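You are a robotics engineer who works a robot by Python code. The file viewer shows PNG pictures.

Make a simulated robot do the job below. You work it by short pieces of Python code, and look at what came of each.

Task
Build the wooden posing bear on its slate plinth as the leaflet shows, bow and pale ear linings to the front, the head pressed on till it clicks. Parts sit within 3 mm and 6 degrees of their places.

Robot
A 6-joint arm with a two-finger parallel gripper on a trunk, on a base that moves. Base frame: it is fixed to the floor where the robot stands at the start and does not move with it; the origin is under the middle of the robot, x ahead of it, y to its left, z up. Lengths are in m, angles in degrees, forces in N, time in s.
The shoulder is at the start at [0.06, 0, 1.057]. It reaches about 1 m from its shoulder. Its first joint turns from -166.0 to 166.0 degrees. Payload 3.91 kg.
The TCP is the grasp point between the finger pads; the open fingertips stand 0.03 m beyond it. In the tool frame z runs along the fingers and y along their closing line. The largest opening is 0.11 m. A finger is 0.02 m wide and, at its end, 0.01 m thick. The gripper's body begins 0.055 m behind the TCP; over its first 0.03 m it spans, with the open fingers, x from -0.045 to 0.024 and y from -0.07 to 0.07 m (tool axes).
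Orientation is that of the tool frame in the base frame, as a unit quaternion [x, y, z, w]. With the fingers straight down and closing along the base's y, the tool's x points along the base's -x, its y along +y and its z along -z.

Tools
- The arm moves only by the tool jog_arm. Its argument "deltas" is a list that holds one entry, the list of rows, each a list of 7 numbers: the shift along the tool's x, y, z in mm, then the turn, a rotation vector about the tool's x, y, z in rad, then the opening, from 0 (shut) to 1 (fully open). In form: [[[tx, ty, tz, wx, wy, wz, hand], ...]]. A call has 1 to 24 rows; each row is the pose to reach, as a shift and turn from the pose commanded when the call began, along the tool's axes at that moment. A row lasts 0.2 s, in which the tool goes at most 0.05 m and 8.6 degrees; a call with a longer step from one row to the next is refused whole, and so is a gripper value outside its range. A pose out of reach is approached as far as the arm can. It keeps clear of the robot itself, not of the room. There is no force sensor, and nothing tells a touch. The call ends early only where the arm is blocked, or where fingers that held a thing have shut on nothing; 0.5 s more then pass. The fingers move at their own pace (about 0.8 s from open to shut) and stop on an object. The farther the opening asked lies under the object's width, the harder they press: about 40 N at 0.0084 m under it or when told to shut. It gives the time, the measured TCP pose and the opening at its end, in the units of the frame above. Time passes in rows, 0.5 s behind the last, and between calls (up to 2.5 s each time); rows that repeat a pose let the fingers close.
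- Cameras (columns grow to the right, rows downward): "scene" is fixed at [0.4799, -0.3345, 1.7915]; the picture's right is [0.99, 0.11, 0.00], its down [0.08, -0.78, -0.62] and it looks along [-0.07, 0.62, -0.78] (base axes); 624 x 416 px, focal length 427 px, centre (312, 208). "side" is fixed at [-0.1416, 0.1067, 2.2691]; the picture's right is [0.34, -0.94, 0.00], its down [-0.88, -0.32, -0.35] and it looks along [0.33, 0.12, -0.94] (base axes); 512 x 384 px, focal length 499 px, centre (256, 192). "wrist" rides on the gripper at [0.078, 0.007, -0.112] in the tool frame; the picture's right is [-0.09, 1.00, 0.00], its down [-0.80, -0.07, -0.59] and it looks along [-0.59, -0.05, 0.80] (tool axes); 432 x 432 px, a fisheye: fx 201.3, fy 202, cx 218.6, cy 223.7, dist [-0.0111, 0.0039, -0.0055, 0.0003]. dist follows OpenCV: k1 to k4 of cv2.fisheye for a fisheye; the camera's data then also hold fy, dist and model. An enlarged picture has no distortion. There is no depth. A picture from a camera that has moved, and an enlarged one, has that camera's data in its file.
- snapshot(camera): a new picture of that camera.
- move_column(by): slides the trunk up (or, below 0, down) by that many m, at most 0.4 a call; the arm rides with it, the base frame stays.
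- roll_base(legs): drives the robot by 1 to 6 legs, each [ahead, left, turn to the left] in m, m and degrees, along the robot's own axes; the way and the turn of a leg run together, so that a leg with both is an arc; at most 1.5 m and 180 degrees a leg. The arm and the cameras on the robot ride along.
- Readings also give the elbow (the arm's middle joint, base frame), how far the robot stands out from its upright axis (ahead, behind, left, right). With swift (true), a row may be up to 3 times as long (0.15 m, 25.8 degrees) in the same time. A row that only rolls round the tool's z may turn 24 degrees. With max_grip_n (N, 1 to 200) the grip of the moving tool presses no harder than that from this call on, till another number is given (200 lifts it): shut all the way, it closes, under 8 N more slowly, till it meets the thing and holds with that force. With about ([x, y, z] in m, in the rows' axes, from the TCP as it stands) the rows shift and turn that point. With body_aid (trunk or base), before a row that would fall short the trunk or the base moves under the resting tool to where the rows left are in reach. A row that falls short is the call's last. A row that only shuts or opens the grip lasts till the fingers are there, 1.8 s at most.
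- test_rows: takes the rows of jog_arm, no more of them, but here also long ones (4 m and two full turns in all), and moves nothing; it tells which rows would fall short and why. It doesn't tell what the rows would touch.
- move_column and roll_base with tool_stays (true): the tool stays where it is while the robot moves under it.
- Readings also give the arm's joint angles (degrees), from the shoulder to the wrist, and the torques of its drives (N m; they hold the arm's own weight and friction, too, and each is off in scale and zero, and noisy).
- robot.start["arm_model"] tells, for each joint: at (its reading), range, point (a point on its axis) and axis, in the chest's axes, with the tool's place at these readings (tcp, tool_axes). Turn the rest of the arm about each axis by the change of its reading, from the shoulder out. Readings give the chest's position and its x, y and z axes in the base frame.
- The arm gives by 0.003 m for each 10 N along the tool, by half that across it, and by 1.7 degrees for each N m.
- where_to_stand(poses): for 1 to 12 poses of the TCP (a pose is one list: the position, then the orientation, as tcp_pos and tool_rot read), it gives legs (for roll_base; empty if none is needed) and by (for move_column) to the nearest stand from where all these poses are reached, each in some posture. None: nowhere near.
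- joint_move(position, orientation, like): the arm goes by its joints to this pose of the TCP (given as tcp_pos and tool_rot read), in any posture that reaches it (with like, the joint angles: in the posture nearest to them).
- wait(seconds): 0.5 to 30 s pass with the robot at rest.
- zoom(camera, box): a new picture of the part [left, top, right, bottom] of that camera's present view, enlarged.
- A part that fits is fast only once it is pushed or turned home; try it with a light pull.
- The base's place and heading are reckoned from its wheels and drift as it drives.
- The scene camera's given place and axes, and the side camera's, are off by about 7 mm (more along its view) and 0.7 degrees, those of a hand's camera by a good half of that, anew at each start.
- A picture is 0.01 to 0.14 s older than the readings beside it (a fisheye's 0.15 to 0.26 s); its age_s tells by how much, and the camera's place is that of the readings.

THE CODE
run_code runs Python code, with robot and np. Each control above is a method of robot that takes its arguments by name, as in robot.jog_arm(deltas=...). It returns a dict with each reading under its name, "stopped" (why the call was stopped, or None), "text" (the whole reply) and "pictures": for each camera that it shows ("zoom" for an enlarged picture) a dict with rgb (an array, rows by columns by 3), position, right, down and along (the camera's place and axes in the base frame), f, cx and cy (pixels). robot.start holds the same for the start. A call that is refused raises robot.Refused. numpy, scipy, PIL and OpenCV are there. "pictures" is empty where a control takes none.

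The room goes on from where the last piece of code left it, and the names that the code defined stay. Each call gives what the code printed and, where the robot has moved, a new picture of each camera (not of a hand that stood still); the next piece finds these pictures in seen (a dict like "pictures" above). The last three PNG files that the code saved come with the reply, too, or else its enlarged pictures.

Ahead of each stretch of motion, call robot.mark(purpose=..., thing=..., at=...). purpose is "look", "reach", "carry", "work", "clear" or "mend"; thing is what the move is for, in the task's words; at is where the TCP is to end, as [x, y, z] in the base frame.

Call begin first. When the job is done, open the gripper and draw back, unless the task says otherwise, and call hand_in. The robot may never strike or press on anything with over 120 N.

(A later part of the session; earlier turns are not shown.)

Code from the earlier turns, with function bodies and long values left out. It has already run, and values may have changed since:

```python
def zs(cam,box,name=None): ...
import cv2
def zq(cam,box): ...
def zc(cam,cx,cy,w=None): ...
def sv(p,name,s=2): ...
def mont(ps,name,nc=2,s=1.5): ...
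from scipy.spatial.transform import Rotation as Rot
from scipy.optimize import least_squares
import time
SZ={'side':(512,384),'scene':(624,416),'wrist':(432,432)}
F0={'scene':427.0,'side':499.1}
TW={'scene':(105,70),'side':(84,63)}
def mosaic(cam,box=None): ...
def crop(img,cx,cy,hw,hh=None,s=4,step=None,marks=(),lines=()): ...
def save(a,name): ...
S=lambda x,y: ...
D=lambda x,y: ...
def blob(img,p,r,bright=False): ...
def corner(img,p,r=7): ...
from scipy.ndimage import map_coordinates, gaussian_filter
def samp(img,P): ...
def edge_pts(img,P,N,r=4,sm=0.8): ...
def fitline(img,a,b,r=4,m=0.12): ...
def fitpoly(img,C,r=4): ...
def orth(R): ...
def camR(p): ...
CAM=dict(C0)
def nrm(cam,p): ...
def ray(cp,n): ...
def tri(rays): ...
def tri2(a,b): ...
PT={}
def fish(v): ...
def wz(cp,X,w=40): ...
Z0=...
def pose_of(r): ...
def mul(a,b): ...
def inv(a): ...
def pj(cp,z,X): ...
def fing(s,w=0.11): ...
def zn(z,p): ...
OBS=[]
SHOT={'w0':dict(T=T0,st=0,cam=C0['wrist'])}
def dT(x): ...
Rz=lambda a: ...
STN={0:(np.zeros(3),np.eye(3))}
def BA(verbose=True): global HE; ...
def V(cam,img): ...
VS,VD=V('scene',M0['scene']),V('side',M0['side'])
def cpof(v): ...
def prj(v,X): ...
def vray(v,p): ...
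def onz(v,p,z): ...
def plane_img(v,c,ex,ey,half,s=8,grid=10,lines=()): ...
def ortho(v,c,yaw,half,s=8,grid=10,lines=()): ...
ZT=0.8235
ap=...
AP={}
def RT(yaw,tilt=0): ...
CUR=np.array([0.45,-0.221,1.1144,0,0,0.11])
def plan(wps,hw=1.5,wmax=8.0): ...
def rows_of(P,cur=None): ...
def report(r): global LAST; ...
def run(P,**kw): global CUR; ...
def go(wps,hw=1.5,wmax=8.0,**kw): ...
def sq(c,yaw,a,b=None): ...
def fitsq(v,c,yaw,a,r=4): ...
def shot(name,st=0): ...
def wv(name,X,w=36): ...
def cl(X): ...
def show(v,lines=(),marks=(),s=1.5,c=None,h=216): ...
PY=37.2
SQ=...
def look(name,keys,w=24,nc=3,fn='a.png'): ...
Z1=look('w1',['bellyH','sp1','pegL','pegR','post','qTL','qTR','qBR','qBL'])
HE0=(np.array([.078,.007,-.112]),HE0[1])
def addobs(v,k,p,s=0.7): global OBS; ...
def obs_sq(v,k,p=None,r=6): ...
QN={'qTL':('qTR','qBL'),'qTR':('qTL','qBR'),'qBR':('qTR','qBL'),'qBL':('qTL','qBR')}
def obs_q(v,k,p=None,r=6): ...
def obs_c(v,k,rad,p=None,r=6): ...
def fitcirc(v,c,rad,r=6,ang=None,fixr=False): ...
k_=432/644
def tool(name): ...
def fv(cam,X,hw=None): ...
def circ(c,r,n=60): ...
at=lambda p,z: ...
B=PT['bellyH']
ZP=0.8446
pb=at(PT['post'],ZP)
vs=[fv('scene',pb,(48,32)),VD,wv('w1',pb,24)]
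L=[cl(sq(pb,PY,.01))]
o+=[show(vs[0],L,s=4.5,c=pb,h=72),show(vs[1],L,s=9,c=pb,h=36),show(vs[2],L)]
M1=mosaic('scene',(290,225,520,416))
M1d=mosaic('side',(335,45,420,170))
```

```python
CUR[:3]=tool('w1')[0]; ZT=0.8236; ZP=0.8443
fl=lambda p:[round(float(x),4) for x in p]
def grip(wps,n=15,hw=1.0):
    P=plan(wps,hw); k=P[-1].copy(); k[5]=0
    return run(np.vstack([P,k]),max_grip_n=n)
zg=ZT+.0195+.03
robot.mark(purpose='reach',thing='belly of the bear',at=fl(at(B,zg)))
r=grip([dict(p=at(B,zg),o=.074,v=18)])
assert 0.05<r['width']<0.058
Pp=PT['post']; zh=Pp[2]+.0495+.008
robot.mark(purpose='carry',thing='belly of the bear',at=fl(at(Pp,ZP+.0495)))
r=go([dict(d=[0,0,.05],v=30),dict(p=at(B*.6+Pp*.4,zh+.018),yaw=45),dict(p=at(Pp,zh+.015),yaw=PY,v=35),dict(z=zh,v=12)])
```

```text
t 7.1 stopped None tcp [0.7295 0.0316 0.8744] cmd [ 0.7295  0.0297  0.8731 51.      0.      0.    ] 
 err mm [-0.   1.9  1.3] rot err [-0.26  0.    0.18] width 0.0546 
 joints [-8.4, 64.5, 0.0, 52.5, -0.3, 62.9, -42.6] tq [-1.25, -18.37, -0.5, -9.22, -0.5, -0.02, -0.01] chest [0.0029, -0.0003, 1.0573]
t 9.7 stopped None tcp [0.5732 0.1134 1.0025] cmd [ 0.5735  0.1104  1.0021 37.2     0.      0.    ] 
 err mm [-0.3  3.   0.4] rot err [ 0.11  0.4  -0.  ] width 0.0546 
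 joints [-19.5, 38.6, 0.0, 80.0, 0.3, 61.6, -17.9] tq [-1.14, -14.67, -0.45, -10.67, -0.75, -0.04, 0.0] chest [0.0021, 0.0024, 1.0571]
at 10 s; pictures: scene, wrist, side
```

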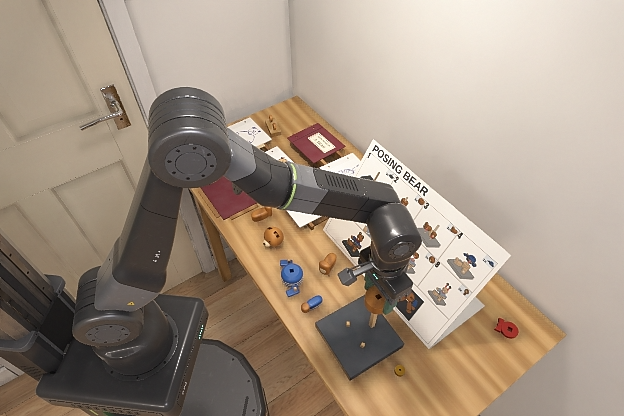

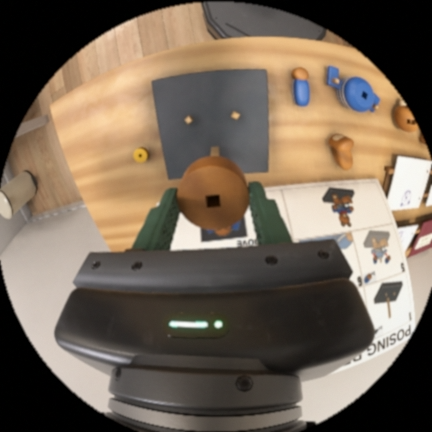

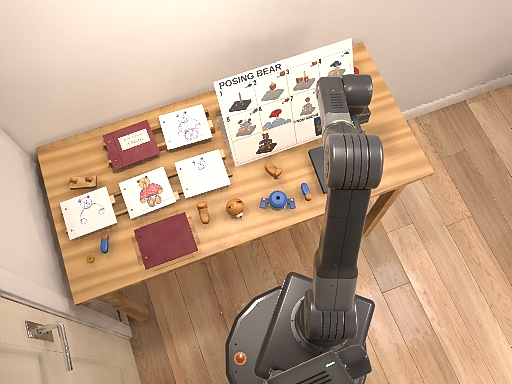

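```python
shot('w2')
Z2=look('w2',['pegL','pegR','sp1','chestH','cpR','cpL'])
T=tool('w2'); hb=T[0]+T[1]@[0,0,.0195]
vb=wv('w2',hb,84); vh=wv('w2',hb,30); vs=fv('scene',hb-[0,0,.03],(66,44))
L=[circ(hb,.0275),cl(sq(hb,PY,.0106)),circ(hb-[0,0,.03],.026),cl(sq(Pp,PY,.0076))]
mont([show(vb,L),show(vh,L),show(vs,L,c=hb-[0,0,.03])],'b.png',nc=3,s=1)
```

```text
pose by picture [0.5732 0.1127 1.0018] minus reading [-0.0009 -0.7435 -0.7423] [-0.0604  0.04    0.0685] HE [ 0.0784  0.0064 -0.1113]
at 10 s; pictures: a.png, b.png
```

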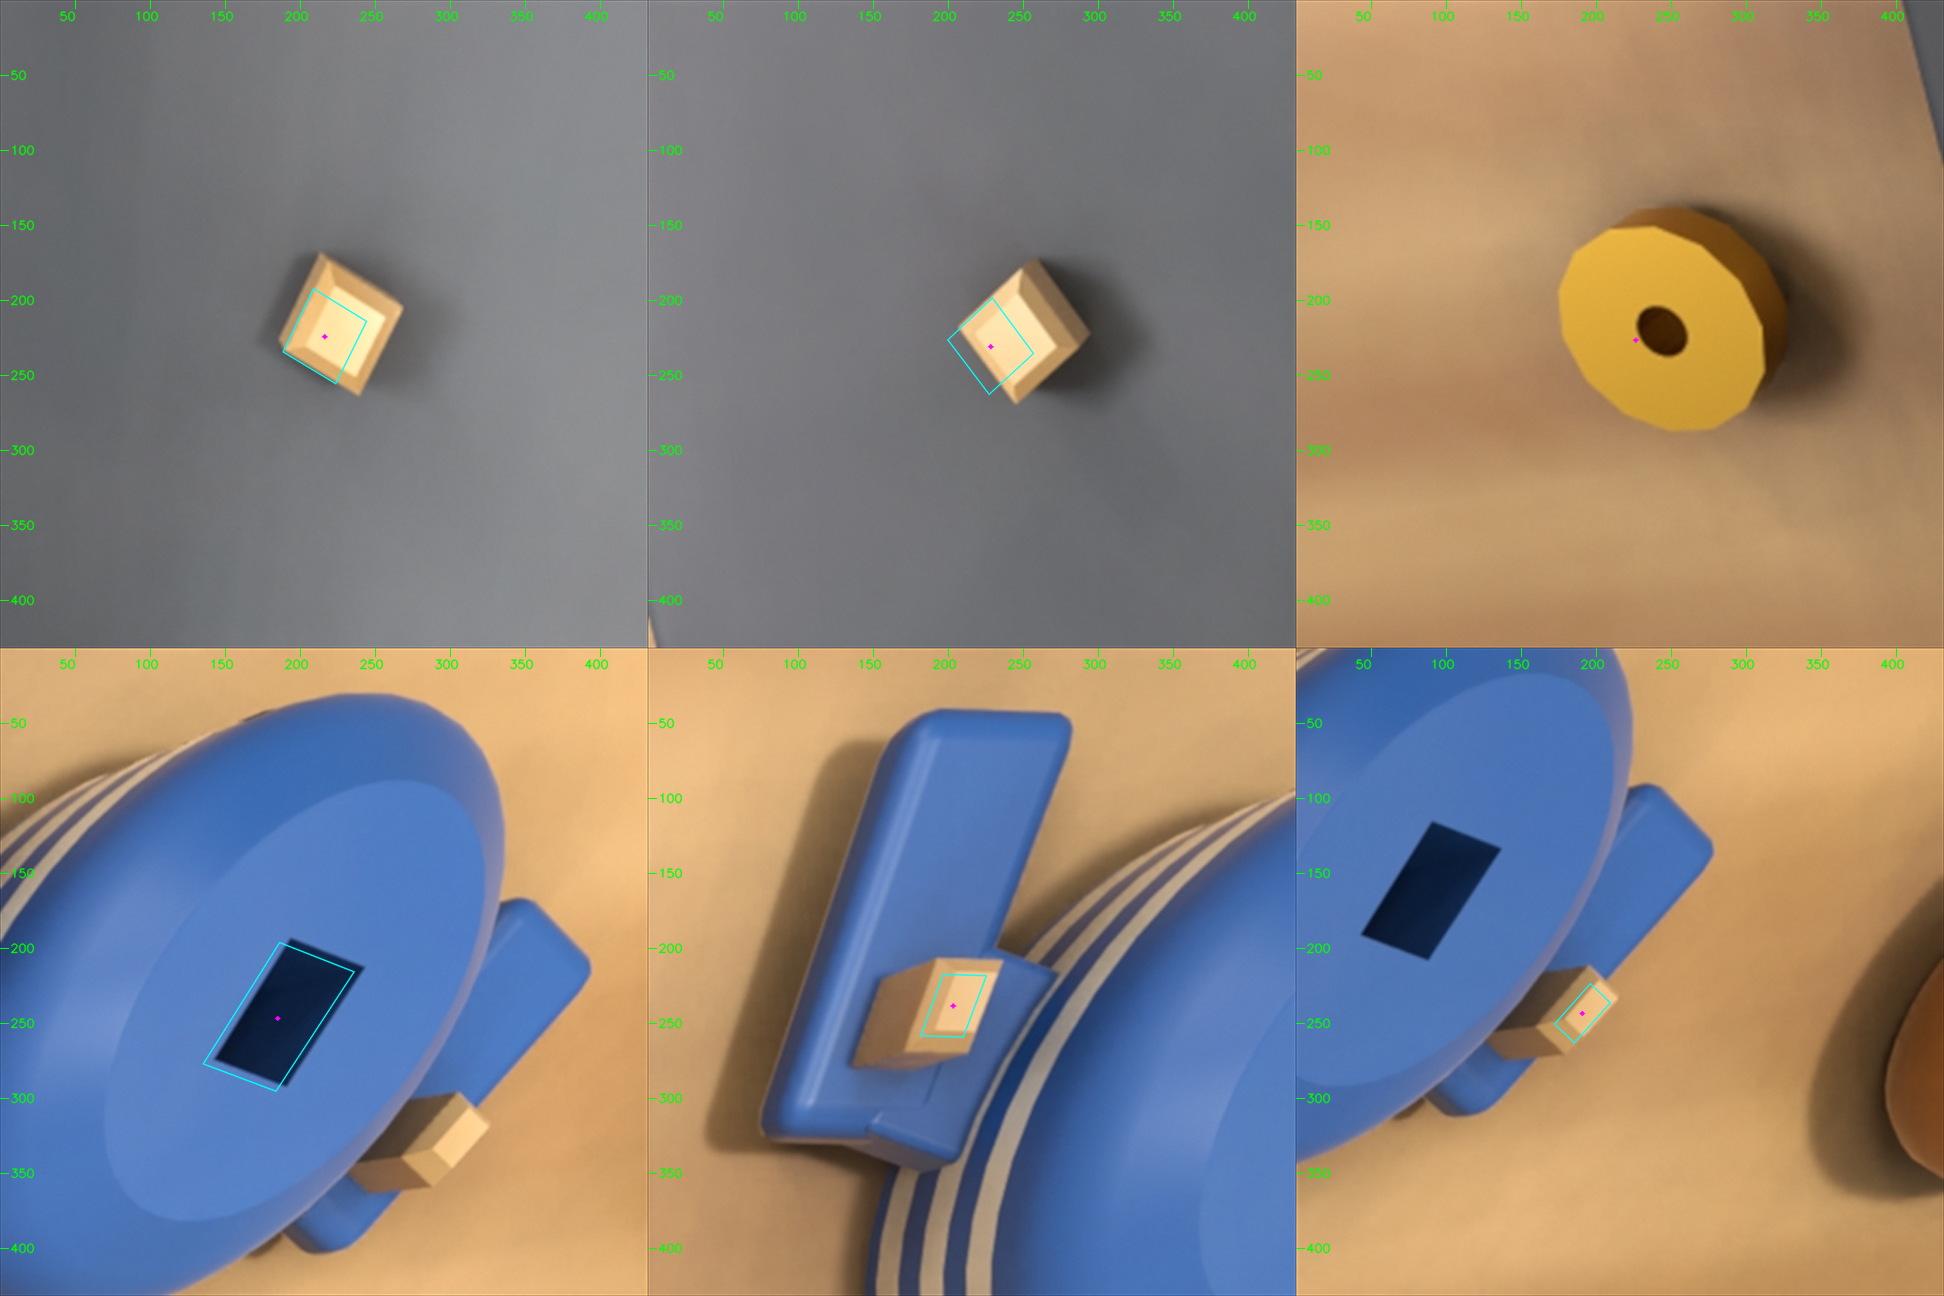

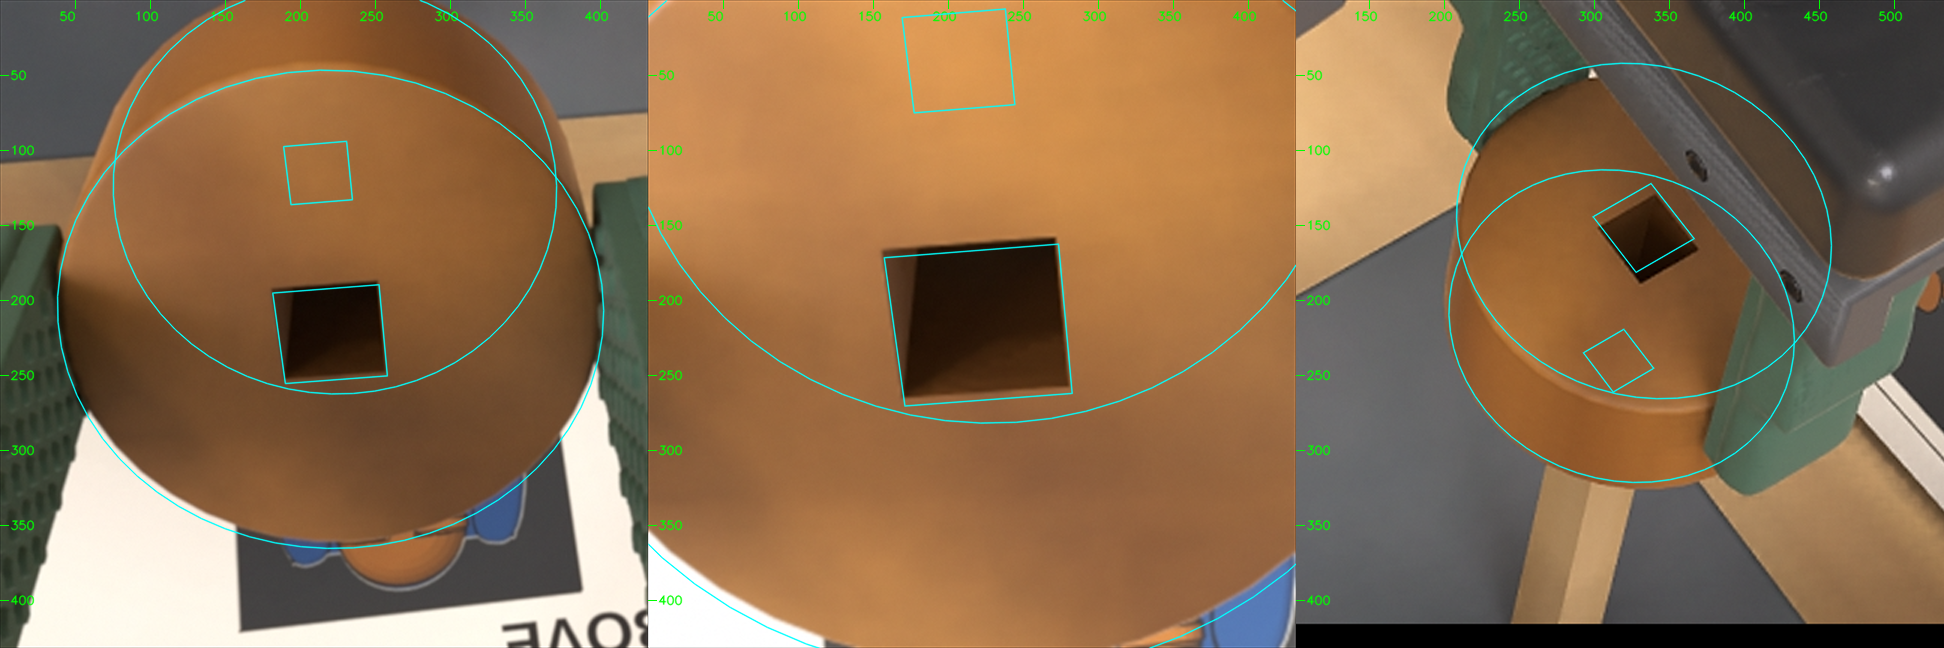

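```python
def obs_sq(v,k,p=None,r=6):
    c=PT[k] if p is None else onz(v,p,PT[k][2]); m,y,a=fitsq(v,c,*SQ[k],r=r); print(k,'shift',(m-PT[k])*1000,'yaw %.1f size %.2f'%(y,a*1000)); addobs(v,k,prj(v,m)[0])
obs_sq(Z2['pegL'],'pegL',(230,221),3);obs_sq(Z2['pegR'],'pegR',(245,226),3);obs_c(Z2['sp1'],'sp1',.00275,(244,221),4)
obs_sq(Z2['chestH'],'chestH',(193,243),4);obs_sq(Z2['cpR'],'cpR',(211,235),3);obs_sq(Z2['cpL'],'cpL',(197,241),2)
obs_q(vb,'qTR',(160,421));obs_q(vb,'qTL',(389,394))
PT['h2']=hb.copy(); SQ['h2']=(PY,.0106); obs_sq(vh,'h2',(219,213),4); obs_sq(vs,'h2',(335,159),4)
SIGP=.0009
SHOT['w2']['T']=((SHOT['w2']['T'][0]+2*CUR[:3])/3,SHOT['w2']['T'][1])
BA()
def rel(name):
    T=tool(name); print(name,'tool',T[0],'minus cmd',(T[0]-CUR[:3])*1000,'rot',Rot.from_matrix(T[1]@RT(CUR[3],CUR[4]).T).as_rotvec(degrees=True)); return T
T=rel('w2'); print('hole',PT['h2'],'hole-post',(PT['h2']-PT['post'])*1000,'in tool',(PT['h2']-T[0])@T[1]*1000)
print(fitsq(vh,PT['h2'],PY,.0106),fitsq(vs,PT['h2'],PY,.0106))
Pp=PT['post']; pb=at(Pp,ZP); vp=wv('w2',pb,24)
L=[cl(sq(pb,PY,.01))]+[np.array([p,p+[0,0,.098]]) for p in sq(pb,PY,.01)]
mont([show(vp,L),show(vs,L,c=Pp)],'a.png',s=1)
```

```text
pegL shift [-1.3403  1.3941  0.    ] yaw 4.9 size 5.42
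pegR shift [-1.7491  1.7387  0.    ] yaw 69.0 size 5.40
sp1 [-2.517  2.213  0.   ] 0.0027301856423051995
chestH shift [-0.871   0.6548  0.    ] yaw 19.1 size 10.54
cpR shift [-0.926   0.8616  0.    ] yaw 31.0 size 4.46
cpL shift [-0.9127  0.4735  0.    ] yaw 6.8 size 4.45
qTR [0.4407 0.3638]
qTL [-0.2598  0.6998]
h2 shift [-0.3577 -0.4182  0.    ] yaw 37.0 size 10.54
h2 shift [ 0.6697 -1.7478  0.    ] yaw 37.1 size 10.66
cost 34.072419170176296 dof 100
scene [ 9.17 -1.22  5.72  1.13 -0.51  0.09] [1.77 1.73 2.15 0.09 0.1  0.09]
side [-0.54  0.39  9.32  0.21 -0.3  -0.38] [3.11 3.25 4.02 0.13 0.11 0.09]
HE [ 3.9   0.59  2.88 -0.04 -0.09 -0.19] [0.31 0.44 0.46 0.12 0.1  0.07]
tip [-0.0002 -0.0001]
w0 [ 0.71  0.06 -0.07 -0.01  0.03 -0.01]
w1 [ 0.13  0.08  0.81  0.02  0.04 -0.01]
w2 [-0.36 -0.43 -0.83  0.02 -0.08  0.01]
stations []
post [0.5733 0.1107 0.9437] [0.0006 0.0007 0.001 ]
w2 tool [0.5739 0.1111 1.0028] minus cmd [0.4655 0.6086 0.6992] rot [ 0.1631  0.3962 -0.0841]
hole [0.5737 0.1108 0.9828] hole-post [ 0.3814  0.185  39.1009] in tool [ 0.2647 -0.1234 20.0473]
(array([0.5737, 0.1109, 0.9828]), np.float64(37.008273336471845), np.float64(0.010591423323127147)) (array([0.5734, 0.1105, 0.9828]), np.float64(37.10272907798777), np.float64(0.010643981925673777))
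at 10 s; pictures: a.png
```

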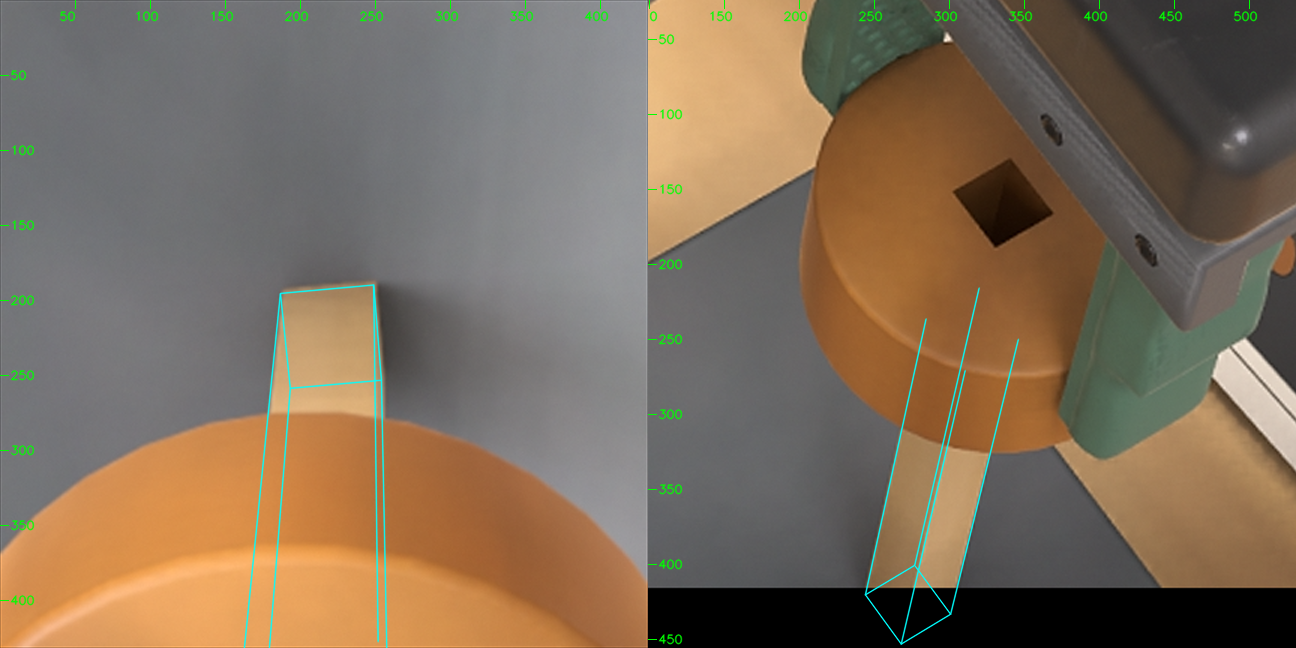

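```python
ZP=PT['post'][2]-.1002; ZT=PT['lBR'][2]-.0013; print(ZP,ZT)
zseat=CUR[2]-0.1090
r=go([dict(d=[-.0002,-.0003,-.006],v=6),dict(d=[0,0,-.008],v=4),dict(d=[0,0,-.032],v=12)],hw=1)
v=robot.zoom(camera='wrist',box=[160,140,270,250])['pictures']['zoom']
mont([show(v),show(fv('scene',Pp,(66,44)),c=Pp)],'a.png',s=1)
```

```text
0.8434982681299178 0.8224060193199043
t 11.7 stopped None tcp [0.5743 0.1133 0.9555] cmd [ 0.5733  0.1101  0.9561 37.2     0.      0.    ] 
 err mm [ 1.   3.2 -0.6] rot err [0.11 0.4  0.1 ] width 0.0546 
 joints [-19.4, 42.5, 0.0, 82.2, 0.3, 55.4, -18.0] tq [-0.51, -14.57, -0.31, -9.98, -0.61, 0.15, -0.07] chest [0.0021, 0.0024, 1.0571]
at 12 s; pictures: scene, wrist, side, a.png
```

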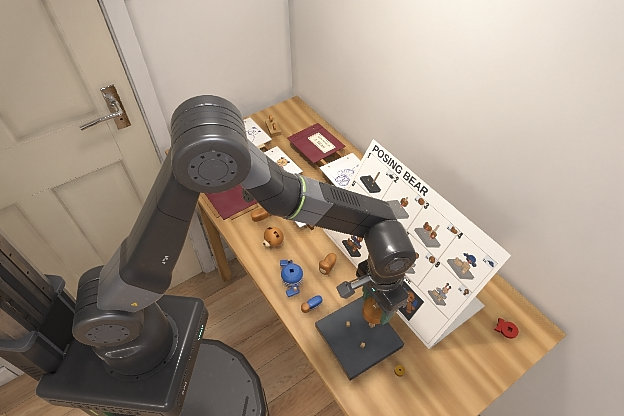

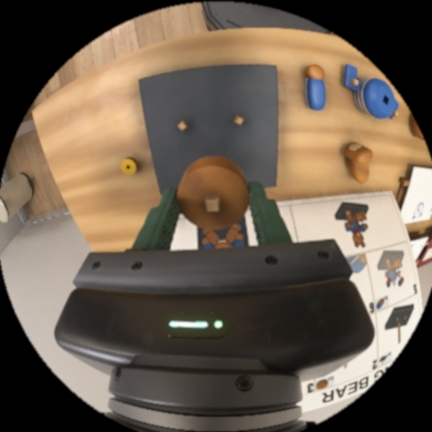

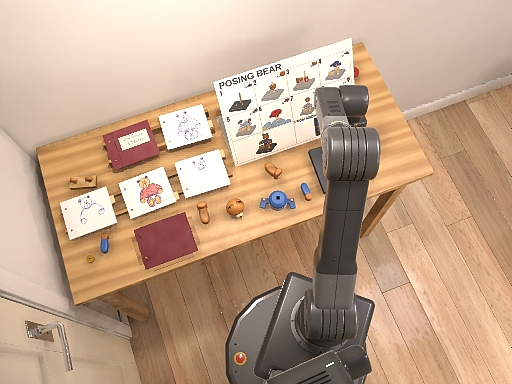

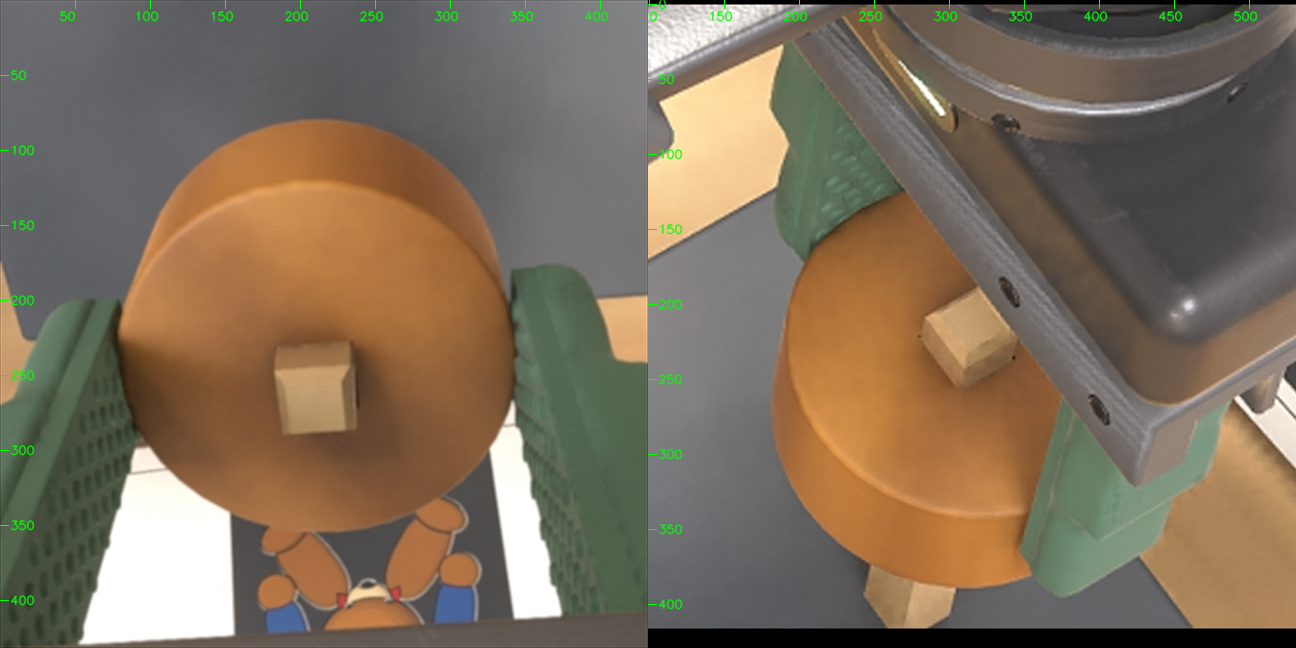

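```python
def shot(name,st=0):
    p=robot.snapshot(camera='wrist')['pictures']['wrist']; cam=(np.array(p['position']),camR(p))
    Tc=mul(cam,inv(HE0)); print('picture pose - cmd',(Tc[0]-CUR[:3])*1000)
    Tc=((Tc[0]+4*CUR[:3])/5,Tc[1])
    SHOT[name]=dict(T=Tc,st=st,cam=cam,cmd=CUR.copy()); CAM[name]=mul(mul(STN[st],Tc),HE)
def grad_img(img,s=1.2):
    f=img.astype(np.float32); gx=gaussian_filter(f,(s,s,0),order=(0,1,0)); gy=gaussian_filter(f,(s,s,0),order=(1,0,0)); return gx,gy
def find_lines(v,segs,R=40):
    gx,gy=grad_img(v['rgb']); sc=np.zeros((2*R+1,2*R+1)); H,W=gx.shape[:2]
    for a,b in segs:
        a,b=prj(v,[a,b]); t=(b-a)/np.linalg.norm(b-a); g=np.sqrt(np.linalg.norm(-t[1]*gx+t[0]*gy,axis=2)); g=np.pad(g,2*R+2)
        for u in np.linspace(.1,.9,9):
            p=np.floor(a+u*(b-a)).astype(int)
            if -R<p[0]<W+R and -R<p[1]<H+R: sc+=g[p[1]+R+2:p[1]+3*R+3,p[0]+R+2:p[0]+3*R+3]
    j,i=np.unravel_index(sc.argmax(),sc.shape); return np.array([i-R,j-R])
def segs_of(X): return [(X[i-1],X[i]) for i in range(len(X))]
def auto(name,keys,w=24,fn='a.png',R=40):
    ims=[];Z={}
    for k in keys:
        v=Z[k]=wv(name,PT[k],w); p0=prj(v,PT[k])[0]; L=[]
        if k in SQ:
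            y,a=SQ[k]; sg=segs_of(sq(PT[k],y,a))
            if a<.009: sg+=segs_of(sq(PT[k]-[0,0,.002],y,a+.0025))
            obs_sq(v,k,p0+find_lines(v,sg,R),2.5)
        elif k in QN:
            sg=[(PT[k],PT[k]*.85+.15*PT[n]) for n in QN[k]]; obs_q(v,k,p0+find_lines(v,sg,R),3)
        else:
            rad=.00275 if k[:2]=='sp' else .0033; obs_c(v,k,rad,p0+find_lines(v,segs_of(circ(PT[k],rad,13)[:-1]),R),3)
        p=OBS[-1][2]*v['f']+[v['cx'],v['cy']]; c=onz(v,p,PT[k][2])
        ims.append(show(v,[cl(sq(c,*SQ[k]))] if k in SQ else [],[c],s=1.5,c=c,h=90))
    if fn: mont(ims,fn,nc=min(6,len(ims)),s=1)
    return Z
for k in['pegL','pegR']: SQ[k]=(SQ[k][0],.0055)
for k in['cpL','cpR']: SQ[k]=(SQ[k][0],.0045)
SQ['post']=(PY,.0075)
shot('w3'); Z3=auto('w3',['pegL','pegR','sp1','chestH','cpR','post']); BA(); rel('w3')
W3={k:wv('w3',AP[k]+d,w) for k,d,w in[('leg1',[-.004,-.008,.003],52),('arm1',[-.007,-.006,-.003],54)]}
mont([show(v) for v in W3.values()],'b.png',s=1)
```

```text
picture pose - cmd [-0.896   2.0093 -2.1868]
pegL shift [-0.0427 -0.3343  0.    ] yaw 4.9 size 5.45
pegR shift [-0.1562 -0.3521  0.    ] yaw 68.7 size 5.43
sp1 [-0.115  -0.3924  0.    ] 0.0027600686630011523
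chestH shift [ 0.0557 -0.2462  0.    ] yaw 19.1 size 10.34
cpR shift [ 0.0378 -0.4014  0.    ] yaw 30.9 size 4.48
post shift [-0.3236 -0.3926  0.    ] yaw 36.9 size 7.41
cost 35.22402129333351 dof 112
scene [ 9.07 -1.24  5.82  1.13 -0.5   0.09] [1.75 1.68 2.11 0.09 0.1  0.09]
side [-0.75  0.69  9.73  0.22 -0.29 -0.38] [3.   3.22 3.86 0.13 0.11 0.08]
HE [ 3.87  0.65  2.88 -0.02 -0.09 -0.19] [0.28 0.43 0.46 0.11 0.09 0.07]
tip [-0.0002 -0.0001]
w0 [ 0.7  -0.    0.01 -0.01  0.02 -0.01]
w1 [ 0.24  0.08  0.83  0.02  0.04 -0.01]
w2 [-0.29 -0.5  -0.83  0.02 -0.08  0.02]
w3 [-0.22  0.15 -0.1  -0.01  0.01 -0.01]
stations []
post [0.5732 0.1106 0.9436] [0.0005 0.0006 0.0009]
w3 tool [0.5732 0.1108 0.9558] minus cmd [-0.0904  0.6505 -0.3328] rot [ 0.1132  0.3822 -0.0326]
at 12 s; pictures: a.png, b.png
```

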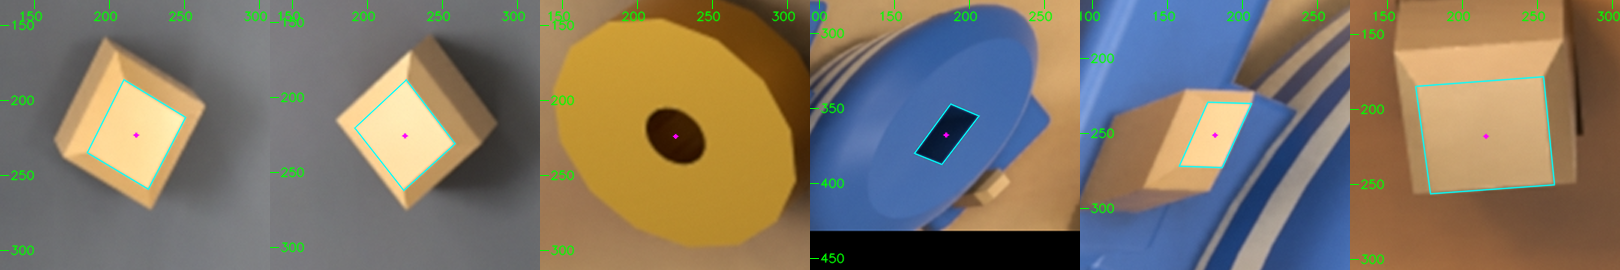

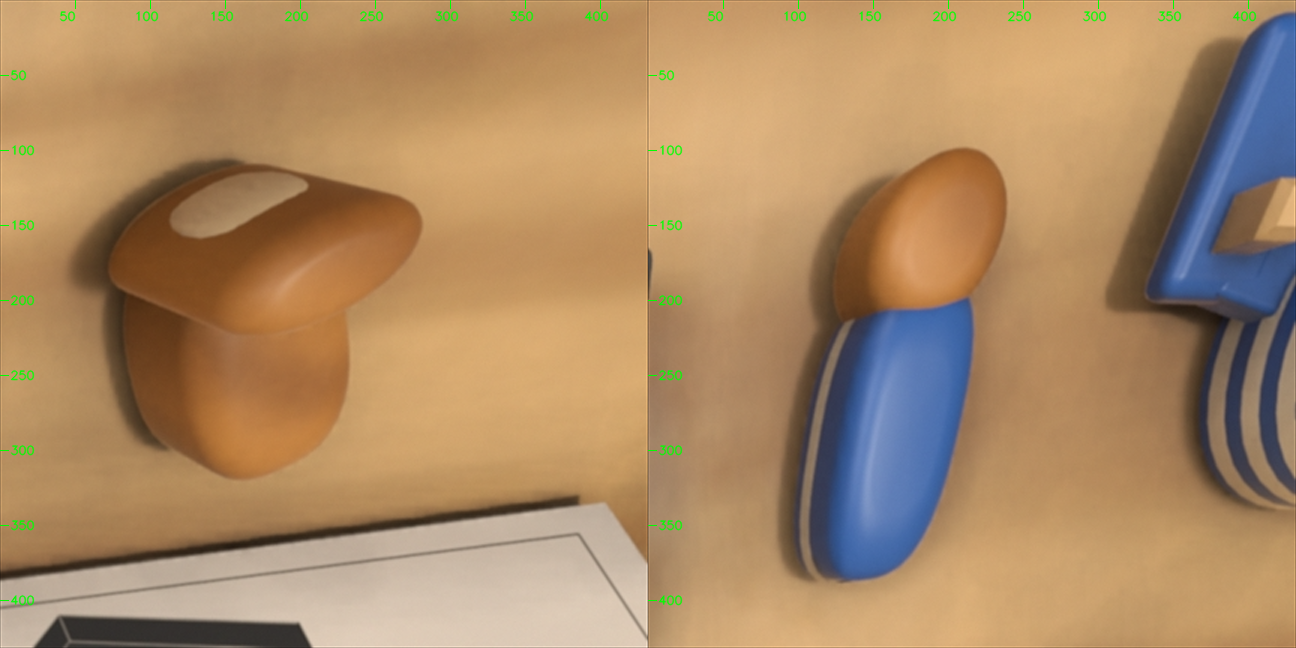

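```python
from scipy.spatial import ConvexHull
_t=np.linspace(0,2*np.pi,96,endpoint=False)
def supel(a,b,p): c,s=np.cos(_t),np.sin(_t); r=(abs(c)**p+abs(s)**p)**(-1/p); return np.stack([a*r*c,b*r*s],1)
def pebble(x0,a,b,p,h,rt,rz,rb):
    o=[]
    for u in np.linspace(0,np.pi/2,4):
        k=1-rb*(1-np.sin(u))/min(a,b); o.append(np.c_[supel(a*k,b*k,p)+[x0,0],np.full(96,rb*(1-np.cos(u)))])
    for u in np.linspace(0,np.pi/2,9):
        k=1-rt*(1-np.cos(u)); o.append(np.c_[supel(a*k,b*k,p)+[x0,0],np.full(96,h-rz+rz*np.sin(u))])
    return np.vstack(o)/1000
def limb(s): return [pebble(0,*s[:7]),pebble(*s[7:15])]
def place(parts,q):
    R=Rz(q[3])
    if len(q)>4: R=R@Rot.from_rotvec([q[4],q[5],0],degrees=True).as_matrix()
    return [X@R.T+np.array(q[:3])/1000 for X in parts]
def hulls(v,parts):
    o=[]
    for X in parts: P=prj(v,X); o.append(P[ConvexHull(P).vertices])
    return o
def chroma(img):
    f=img.astype(np.float32)+6; l=np.log(f); return np.stack([(l[...,0]-l[...,1])*400,(l[...,1]-l[...,2])*100,l.mean(-1)*25],-1)
def sil_pts(v,parts,r,n=70,occ=()):
    Hs=hulls(v,parts); Os=hulls(v,occ); out=[]
    lo=np.maximum(np.vstack(Hs).min(0).astype(int)-25,0); hi=np.vstack(Hs).max(0).astype(int)+25
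    im=chroma(v['rgb'][lo[1]:hi[1],lo[0]:hi[0]]); Hh,Ww=v['rgb'].shape[:2]
    for i,Hl in enumerate(Hs):
        C=cl(Hl); s=np.r_[0,np.cumsum(np.linalg.norm(np.diff(C,axis=0),axis=1))]; u=np.linspace(0,s[-1],n,endpoint=False)
        f=lambda u:np.stack([np.interp(u%s[-1],s,C[:,j]) for j in(0,1)],1)
        P=f(u);T=f(u+2)-f(u-2);N=np.stack([T[:,1],-T[:,0]],1);N/=np.linalg.norm(N,axis=1)[:,None]
        ok=np.array([all(cv2.pointPolygonTest(O.astype(np.float32),(float(p[0]),float(p[1])),True)<-3 for j,O in enumerate(Hs+Os) if j!=i) and r<p[0]<Ww-r and r<p[1]<Hh-r for p in P])
        if ok.any(): Q,g,d=edge_pts(im,P[ok]-lo,N[ok],r,1.0); out.append((i,Q+lo,N[ok]))
    return out
def mmpx(v,X): return ((np.array(X)-cpof(v)[0])@cpof(v)[1])[2]/v['f']*1000
def sil_res(v,parts,E):
    k=1/np.hypot(0.6,0.08/mmpx(v,parts[0].mean(0)))
    return np.concatenate([((Q*N).sum(1)-(prj(v,parts[i])@N.T).max(0))*k for i,Q,N in E])
def silfit(model,x0,views,sig,rs=(2.5,1.5,1,.6),occ=None):
    # model(x)-> {name:parts}; views: [(name,view)]
    x=np.array(x0,float); x0=x.copy(); sig=np.array(sig,float); fr=sig>0
    def full(y): z=x0.copy(); z[fr]=y; return z
    for r in rs:
        m=model(x); E=[sil_pts(v,m[n],max(2,r/mmpx(v,m[n][0].mean(0))),occ=v.get('occ',())) for n,v in views]
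        def res(y):
            m=model(full(y)); e=np.concatenate([sil_res(v,m[n],e) for (n,v),e in zip(views,E) if e])
            return np.r_[np.sign(e)*np.sqrt(np.log1p(e**2)),(y-x0[fr])/sig[fr]]
        s=least_squares(res,x[fr],diff_step=None,jac=lambda y:(lambda r0:np.stack([(res(y+0.02*e)-r0)/0.02 for e in np.eye(len(y))],1))(res(y)),max_nfev=12); x=full(s.x)
    sd=np.zeros(len(x)); sd[fr]=np.sqrt(np.diag(np.linalg.inv(s.jac.T@s.jac))); print('rms',np.sqrt(np.mean(s.fun**2)).round(2))
    return x,sd
def showsil(v,parts,size=480,extra=()):
    Hs=hulls(v,parts); A=np.vstack(Hs); c=(A.min(0)+A.max(0))/2; h=int((A.max(0)-A.min(0)).max()*.58)
    return cv2.resize(crop(v['rgb'],c[0],c[1],h,s=size/2/h,lines=[cl(x) for x in Hs]+[(prj(v,L),(255,0,255)) for L in extra]),(size,size))
ZT=PT['lBR'][2]-.0013
for k,(a,b) in ap.items(): AP[k],e=tri2(a,b)
LEG0=[24,13,2.7,22,.5,9,1.5, 26,9.5,15,2.1,36,.6,10,1.5]; SG=[3,2,.6,3,.3,3,1, 3,2,2,.4,4,.3,3,1]
def mk(names,zt): return lambda x:{n:place(limb(x[:15]),[x[15+3*i],x[16+3*i],zt*1000,x[17+3*i]]) for i,n in enumerate(names)}
x0=np.r_[LEG0,AP['leg1'][:2]*1000+[-3,-6],246,AP['leg2'][:2]*1000+[0,0],31]
LV=[('leg1',VS),('leg1',VD),('leg1',W3['leg1']),('leg2',VS),('leg2',VD)]
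t=time.time(); mod=mk(['leg1','leg2'],ZT); xl,sd=silfit(mod,x0,LV,SG+[5,5,10]*2); print(xl.round(2),sd.round(2),time.time()-t)
ims=[showsil(v,mod(xl)[n]) for n,v in LV]
ARM0=[21,10.5,2.7,18,.5,7,1, 25,10,10,2,19,.6,8,1.5]
x0=np.r_[ARM0,AP['arm1'][:2]*1000+[-1,-2],221,AP['arm2'][:2]*1000+[0,0],25]
AV=[('arm1',VS),('arm1',VD),('arm1',W3['arm1']),('arm2',VS),('arm2',VD)]
mod=mk(['arm1','arm2'],ZT); xa,sd=silfit(mod,x0,AV,SG+[5,5,10]*2); print(xa.round(2),sd.round(2))
ims+=[showsil(v,mod(xa)[n]) for n,v in AV]
mont(ims,'a.png',nc=5,s=.8)
```

```text
rms 0.6
[ 26.21  13.81   2.58  22.65   0.36   6.72  -0.    25.97   9.22  15.13   2.02  37.06   0.71   2.67   3.37 459.49 280.23 245.86 248.56 420.82  34.71] [0.21 0.05 0.03 0.56 0.07 0.66 0.16 0.19 0.09 0.06 0.03 0.95 0.27 1.1  0.14 0.08 0.17 0.1  0.16 0.11 0.14] 1.633800745010376
rms 0.69
[ 21.29  10.96   2.9   17.83   0.45   5.58  -0.25  25.95  10.71  10.7    2.    19.2    0.85   5.77   1.38 432.86 161.25 219.05  60.72 660.59  26.16] [0.15 0.08 0.06 0.65 0.12 0.79 0.08 0.11 0.08 0.06 0.03 0.69 0.18 0.77 0.18 0.08 0.06 0.11 0.09 0.08 0.18]
at 12 s; pictures: a.png
```

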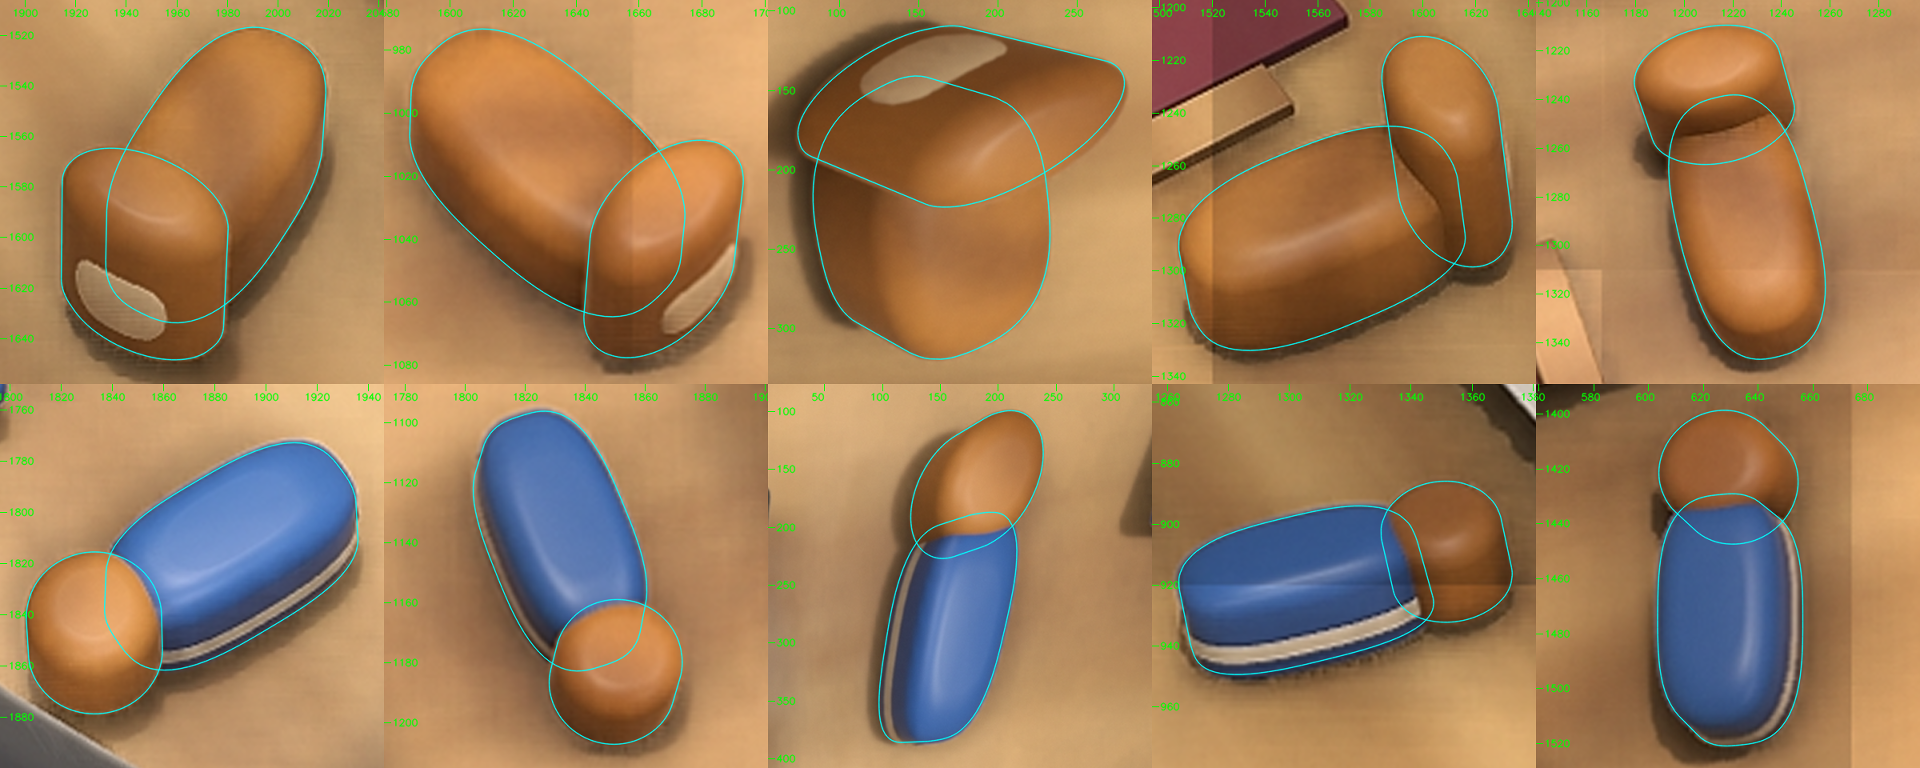

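```python
_s=np.array([[np.cos(a)*np.cos(e),np.sin(a)*np.cos(e),np.sin(e)] for a in np.linspace(0,np.pi/2,5) for e in np.linspace(0,np.pi/2,5)])
def rbox(a,b,h,r,c=(0,0,0)): return (np.vstack([(np.array([a,b,h])/2-r+r*_s)*[i,j,k] for i in(1,-1) for j in(1,-1) for k in(1,-1)])+c)/1000
VS1=V('scene',M1); Pp=PT['post']; ZP=Pp[2]-.1002
pc=Pp+Rz(PY)@[-.0365,0,0]
modp=lambda x:{'p':place([rbox(x[3],x[4],x[5],x[6],(0,0,-x[5]/2))],[x[0],x[1],x[7],x[2]])}
xp,sd=silfit(modp,[pc[0]*1e3,pc[1]*1e3,PY,150,149,20.5,1.5,ZP*1e3],[('p',VS1),('p',VD)],[3,3,2,3,3,2,1,1],rs=(2,1,.6)); print(xp,sd,ZT)
for k in['post','pegL','pegR']: print(k,(PT[k]*1000-[xp[0],xp[1],xp[7]])@Rz(xp[2]))
ex=(PT['qBR']-PT['qBL']+PT['qTR']-PT['qTL'])/2; ey=(PT['qTL']-PT['qBL']+PT['qTR']-PT['qBR'])/2; qc=(PT['qTL']+PT['qBR']+PT['qTR']+PT['qBL'])/4
def leaf(v,c,yaw,half,s,lines=(),size=None):
    # plinth frame (x back, y left) in mm -> leaflet plane
    size=size or (xp[3]+xp[4])/2; A=np.stack([ey,-ex],1)/size; R=Rz(yaw)[:2,:2]
    return plane_img(v,qc+A@np.array(c),A@R[:,0]*1000,A@R[:,1]*1000,half,s,10,lines)
pl=lambda k:((PT[k]*1000-[xp[0],xp[1],xp[7]])@Rz(xp[2]))[:2]
outl=lambda s,o:[cl(supel(*s[:3])+[o,0]),cl(supel(*s[8:11])+[o+s[7],0])]
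Z0[0]['key']='w0'
for k in['cpL','cpR']: print(k,(PT[k]-PT['chestH'])@Rz(19.1)*1000)
ims=[]
for v in(VS1,Z0[0]):
    ims+=[leaf(v,pl('pegL'),148,(50,22),9,outl(xl,0)),leaf(v,pl('pegR'),212,(50,22),9,outl(xl,0))]
for v in(VS1,Z0[0]):
    ims+=[leaf(v,pl('post')+[0,42.5],168,(50,22),9,outl(xa,10)),leaf(v,pl('post')-[0,42.5],192,(50,22),9,outl(xa,10))]
mont(ims,'a.png',s=1)
```

```text
rms 0.81
[544.3562  88.9458  37.2007 148.8069 148.3216  21.7101   2.3632 842.9442] [0.0597 0.0589 0.191  0.516  0.5007 1.1293 0.7293 0.4742] 0.8224593765457392
post [ 36.0429  -0.1923 100.6575]
pegL [-11.046   29.634   11.6514]
pegR [-11.233  -29.3916  11.7327]
cpL [  0.0312  42.3849 -13.9088]
cpR [  0.0135 -42.2247 -13.9   ]
at 12 s; pictures: a.png
```

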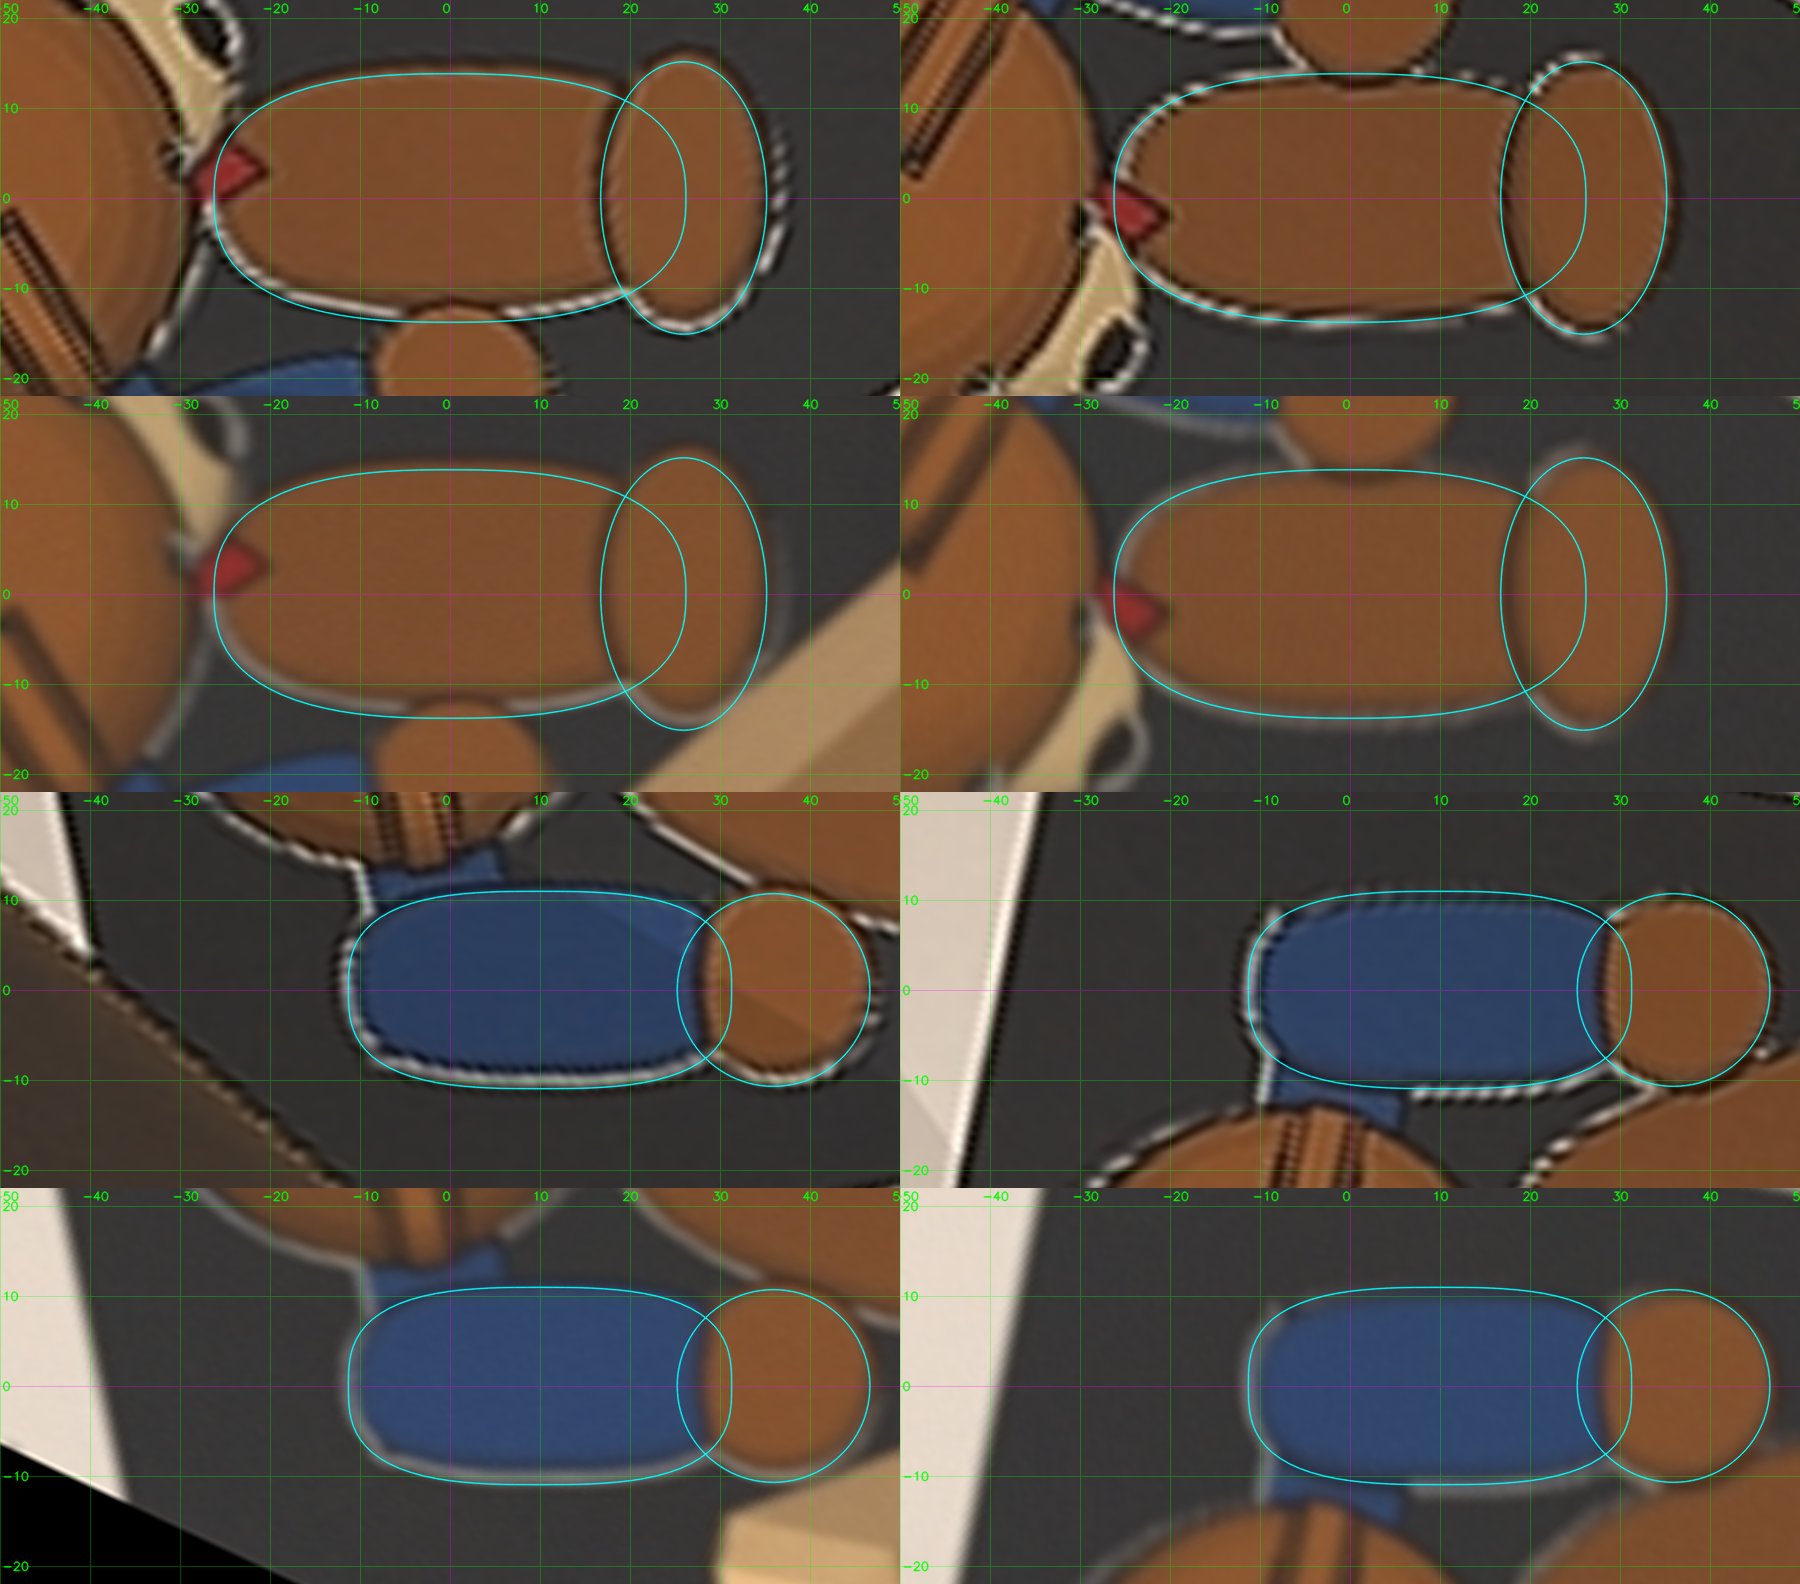

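```python
def lay(wps,o,hw=1.0):
    P=plan(wps,hw); k=P[-1].copy(); k[5]=o
    return run(np.vstack([P,k]))
r=lay([dict(z=zseat+.008,v=18),dict(z=zseat,v=5)],.072)
ZP=0.8431
L1=np.r_[xl[15:17]/1000,ZT]; y1=xl[17]-180
g1=L1+Rz(y1)@[-.003,0,.036]
robot.mark(purpose='reach',thing='first leg of the bear',at=fl(g1))
r=go([dict(z=1.0,v=38),dict(p=at(CUR[:3]*.55+g1*.45,1.0),yaw=52,o=.06),dict(p=g1+[0,0,.07],yaw=y1,o=.048,v=36),dict(p=g1+[0,0,.04],v=20)])
shot('w4')
```

```text
t 13.8 stopped None tcp [0.5729 0.1137 0.8926] cmd [ 0.5733  0.1101  0.8931 37.2     0.      0.072 ] 
 err mm [-0.4  3.6 -0.5] rot err [ 0.22  0.07 -0.  ] width 0.0724 
 joints [-19.5, 48.5, 0.0, 84.2, 0.2, 47.2, -17.8] tq [-0.96, -15.7, -0.28, -7.9, -0.57, 0.03, -0.06] chest [0.0022, 0.0025, 1.057]
t 16.9 stopped None tcp [0.4569 0.2799 0.8975] cmd [ 0.4583  0.2775  0.8985 65.8594  0.      0.048 ] 
 err mm [-1.4  2.4 -1. ] rot err [-0.12  0.19  0.22] width 0.0481 
 joints [-42.9, 44.9, 0.0, 91.2, 0.0, 44.1, -23.2] tq [-0.76, -13.99, -0.23, -8.0, -0.48, 0.17, -0.03] chest [0.0018, 0.0006, 1.0557]
picture pose - cmd [-0.8721  2.5532 -2.4123]
at 17 s; pictures: scene, wrist, side
```

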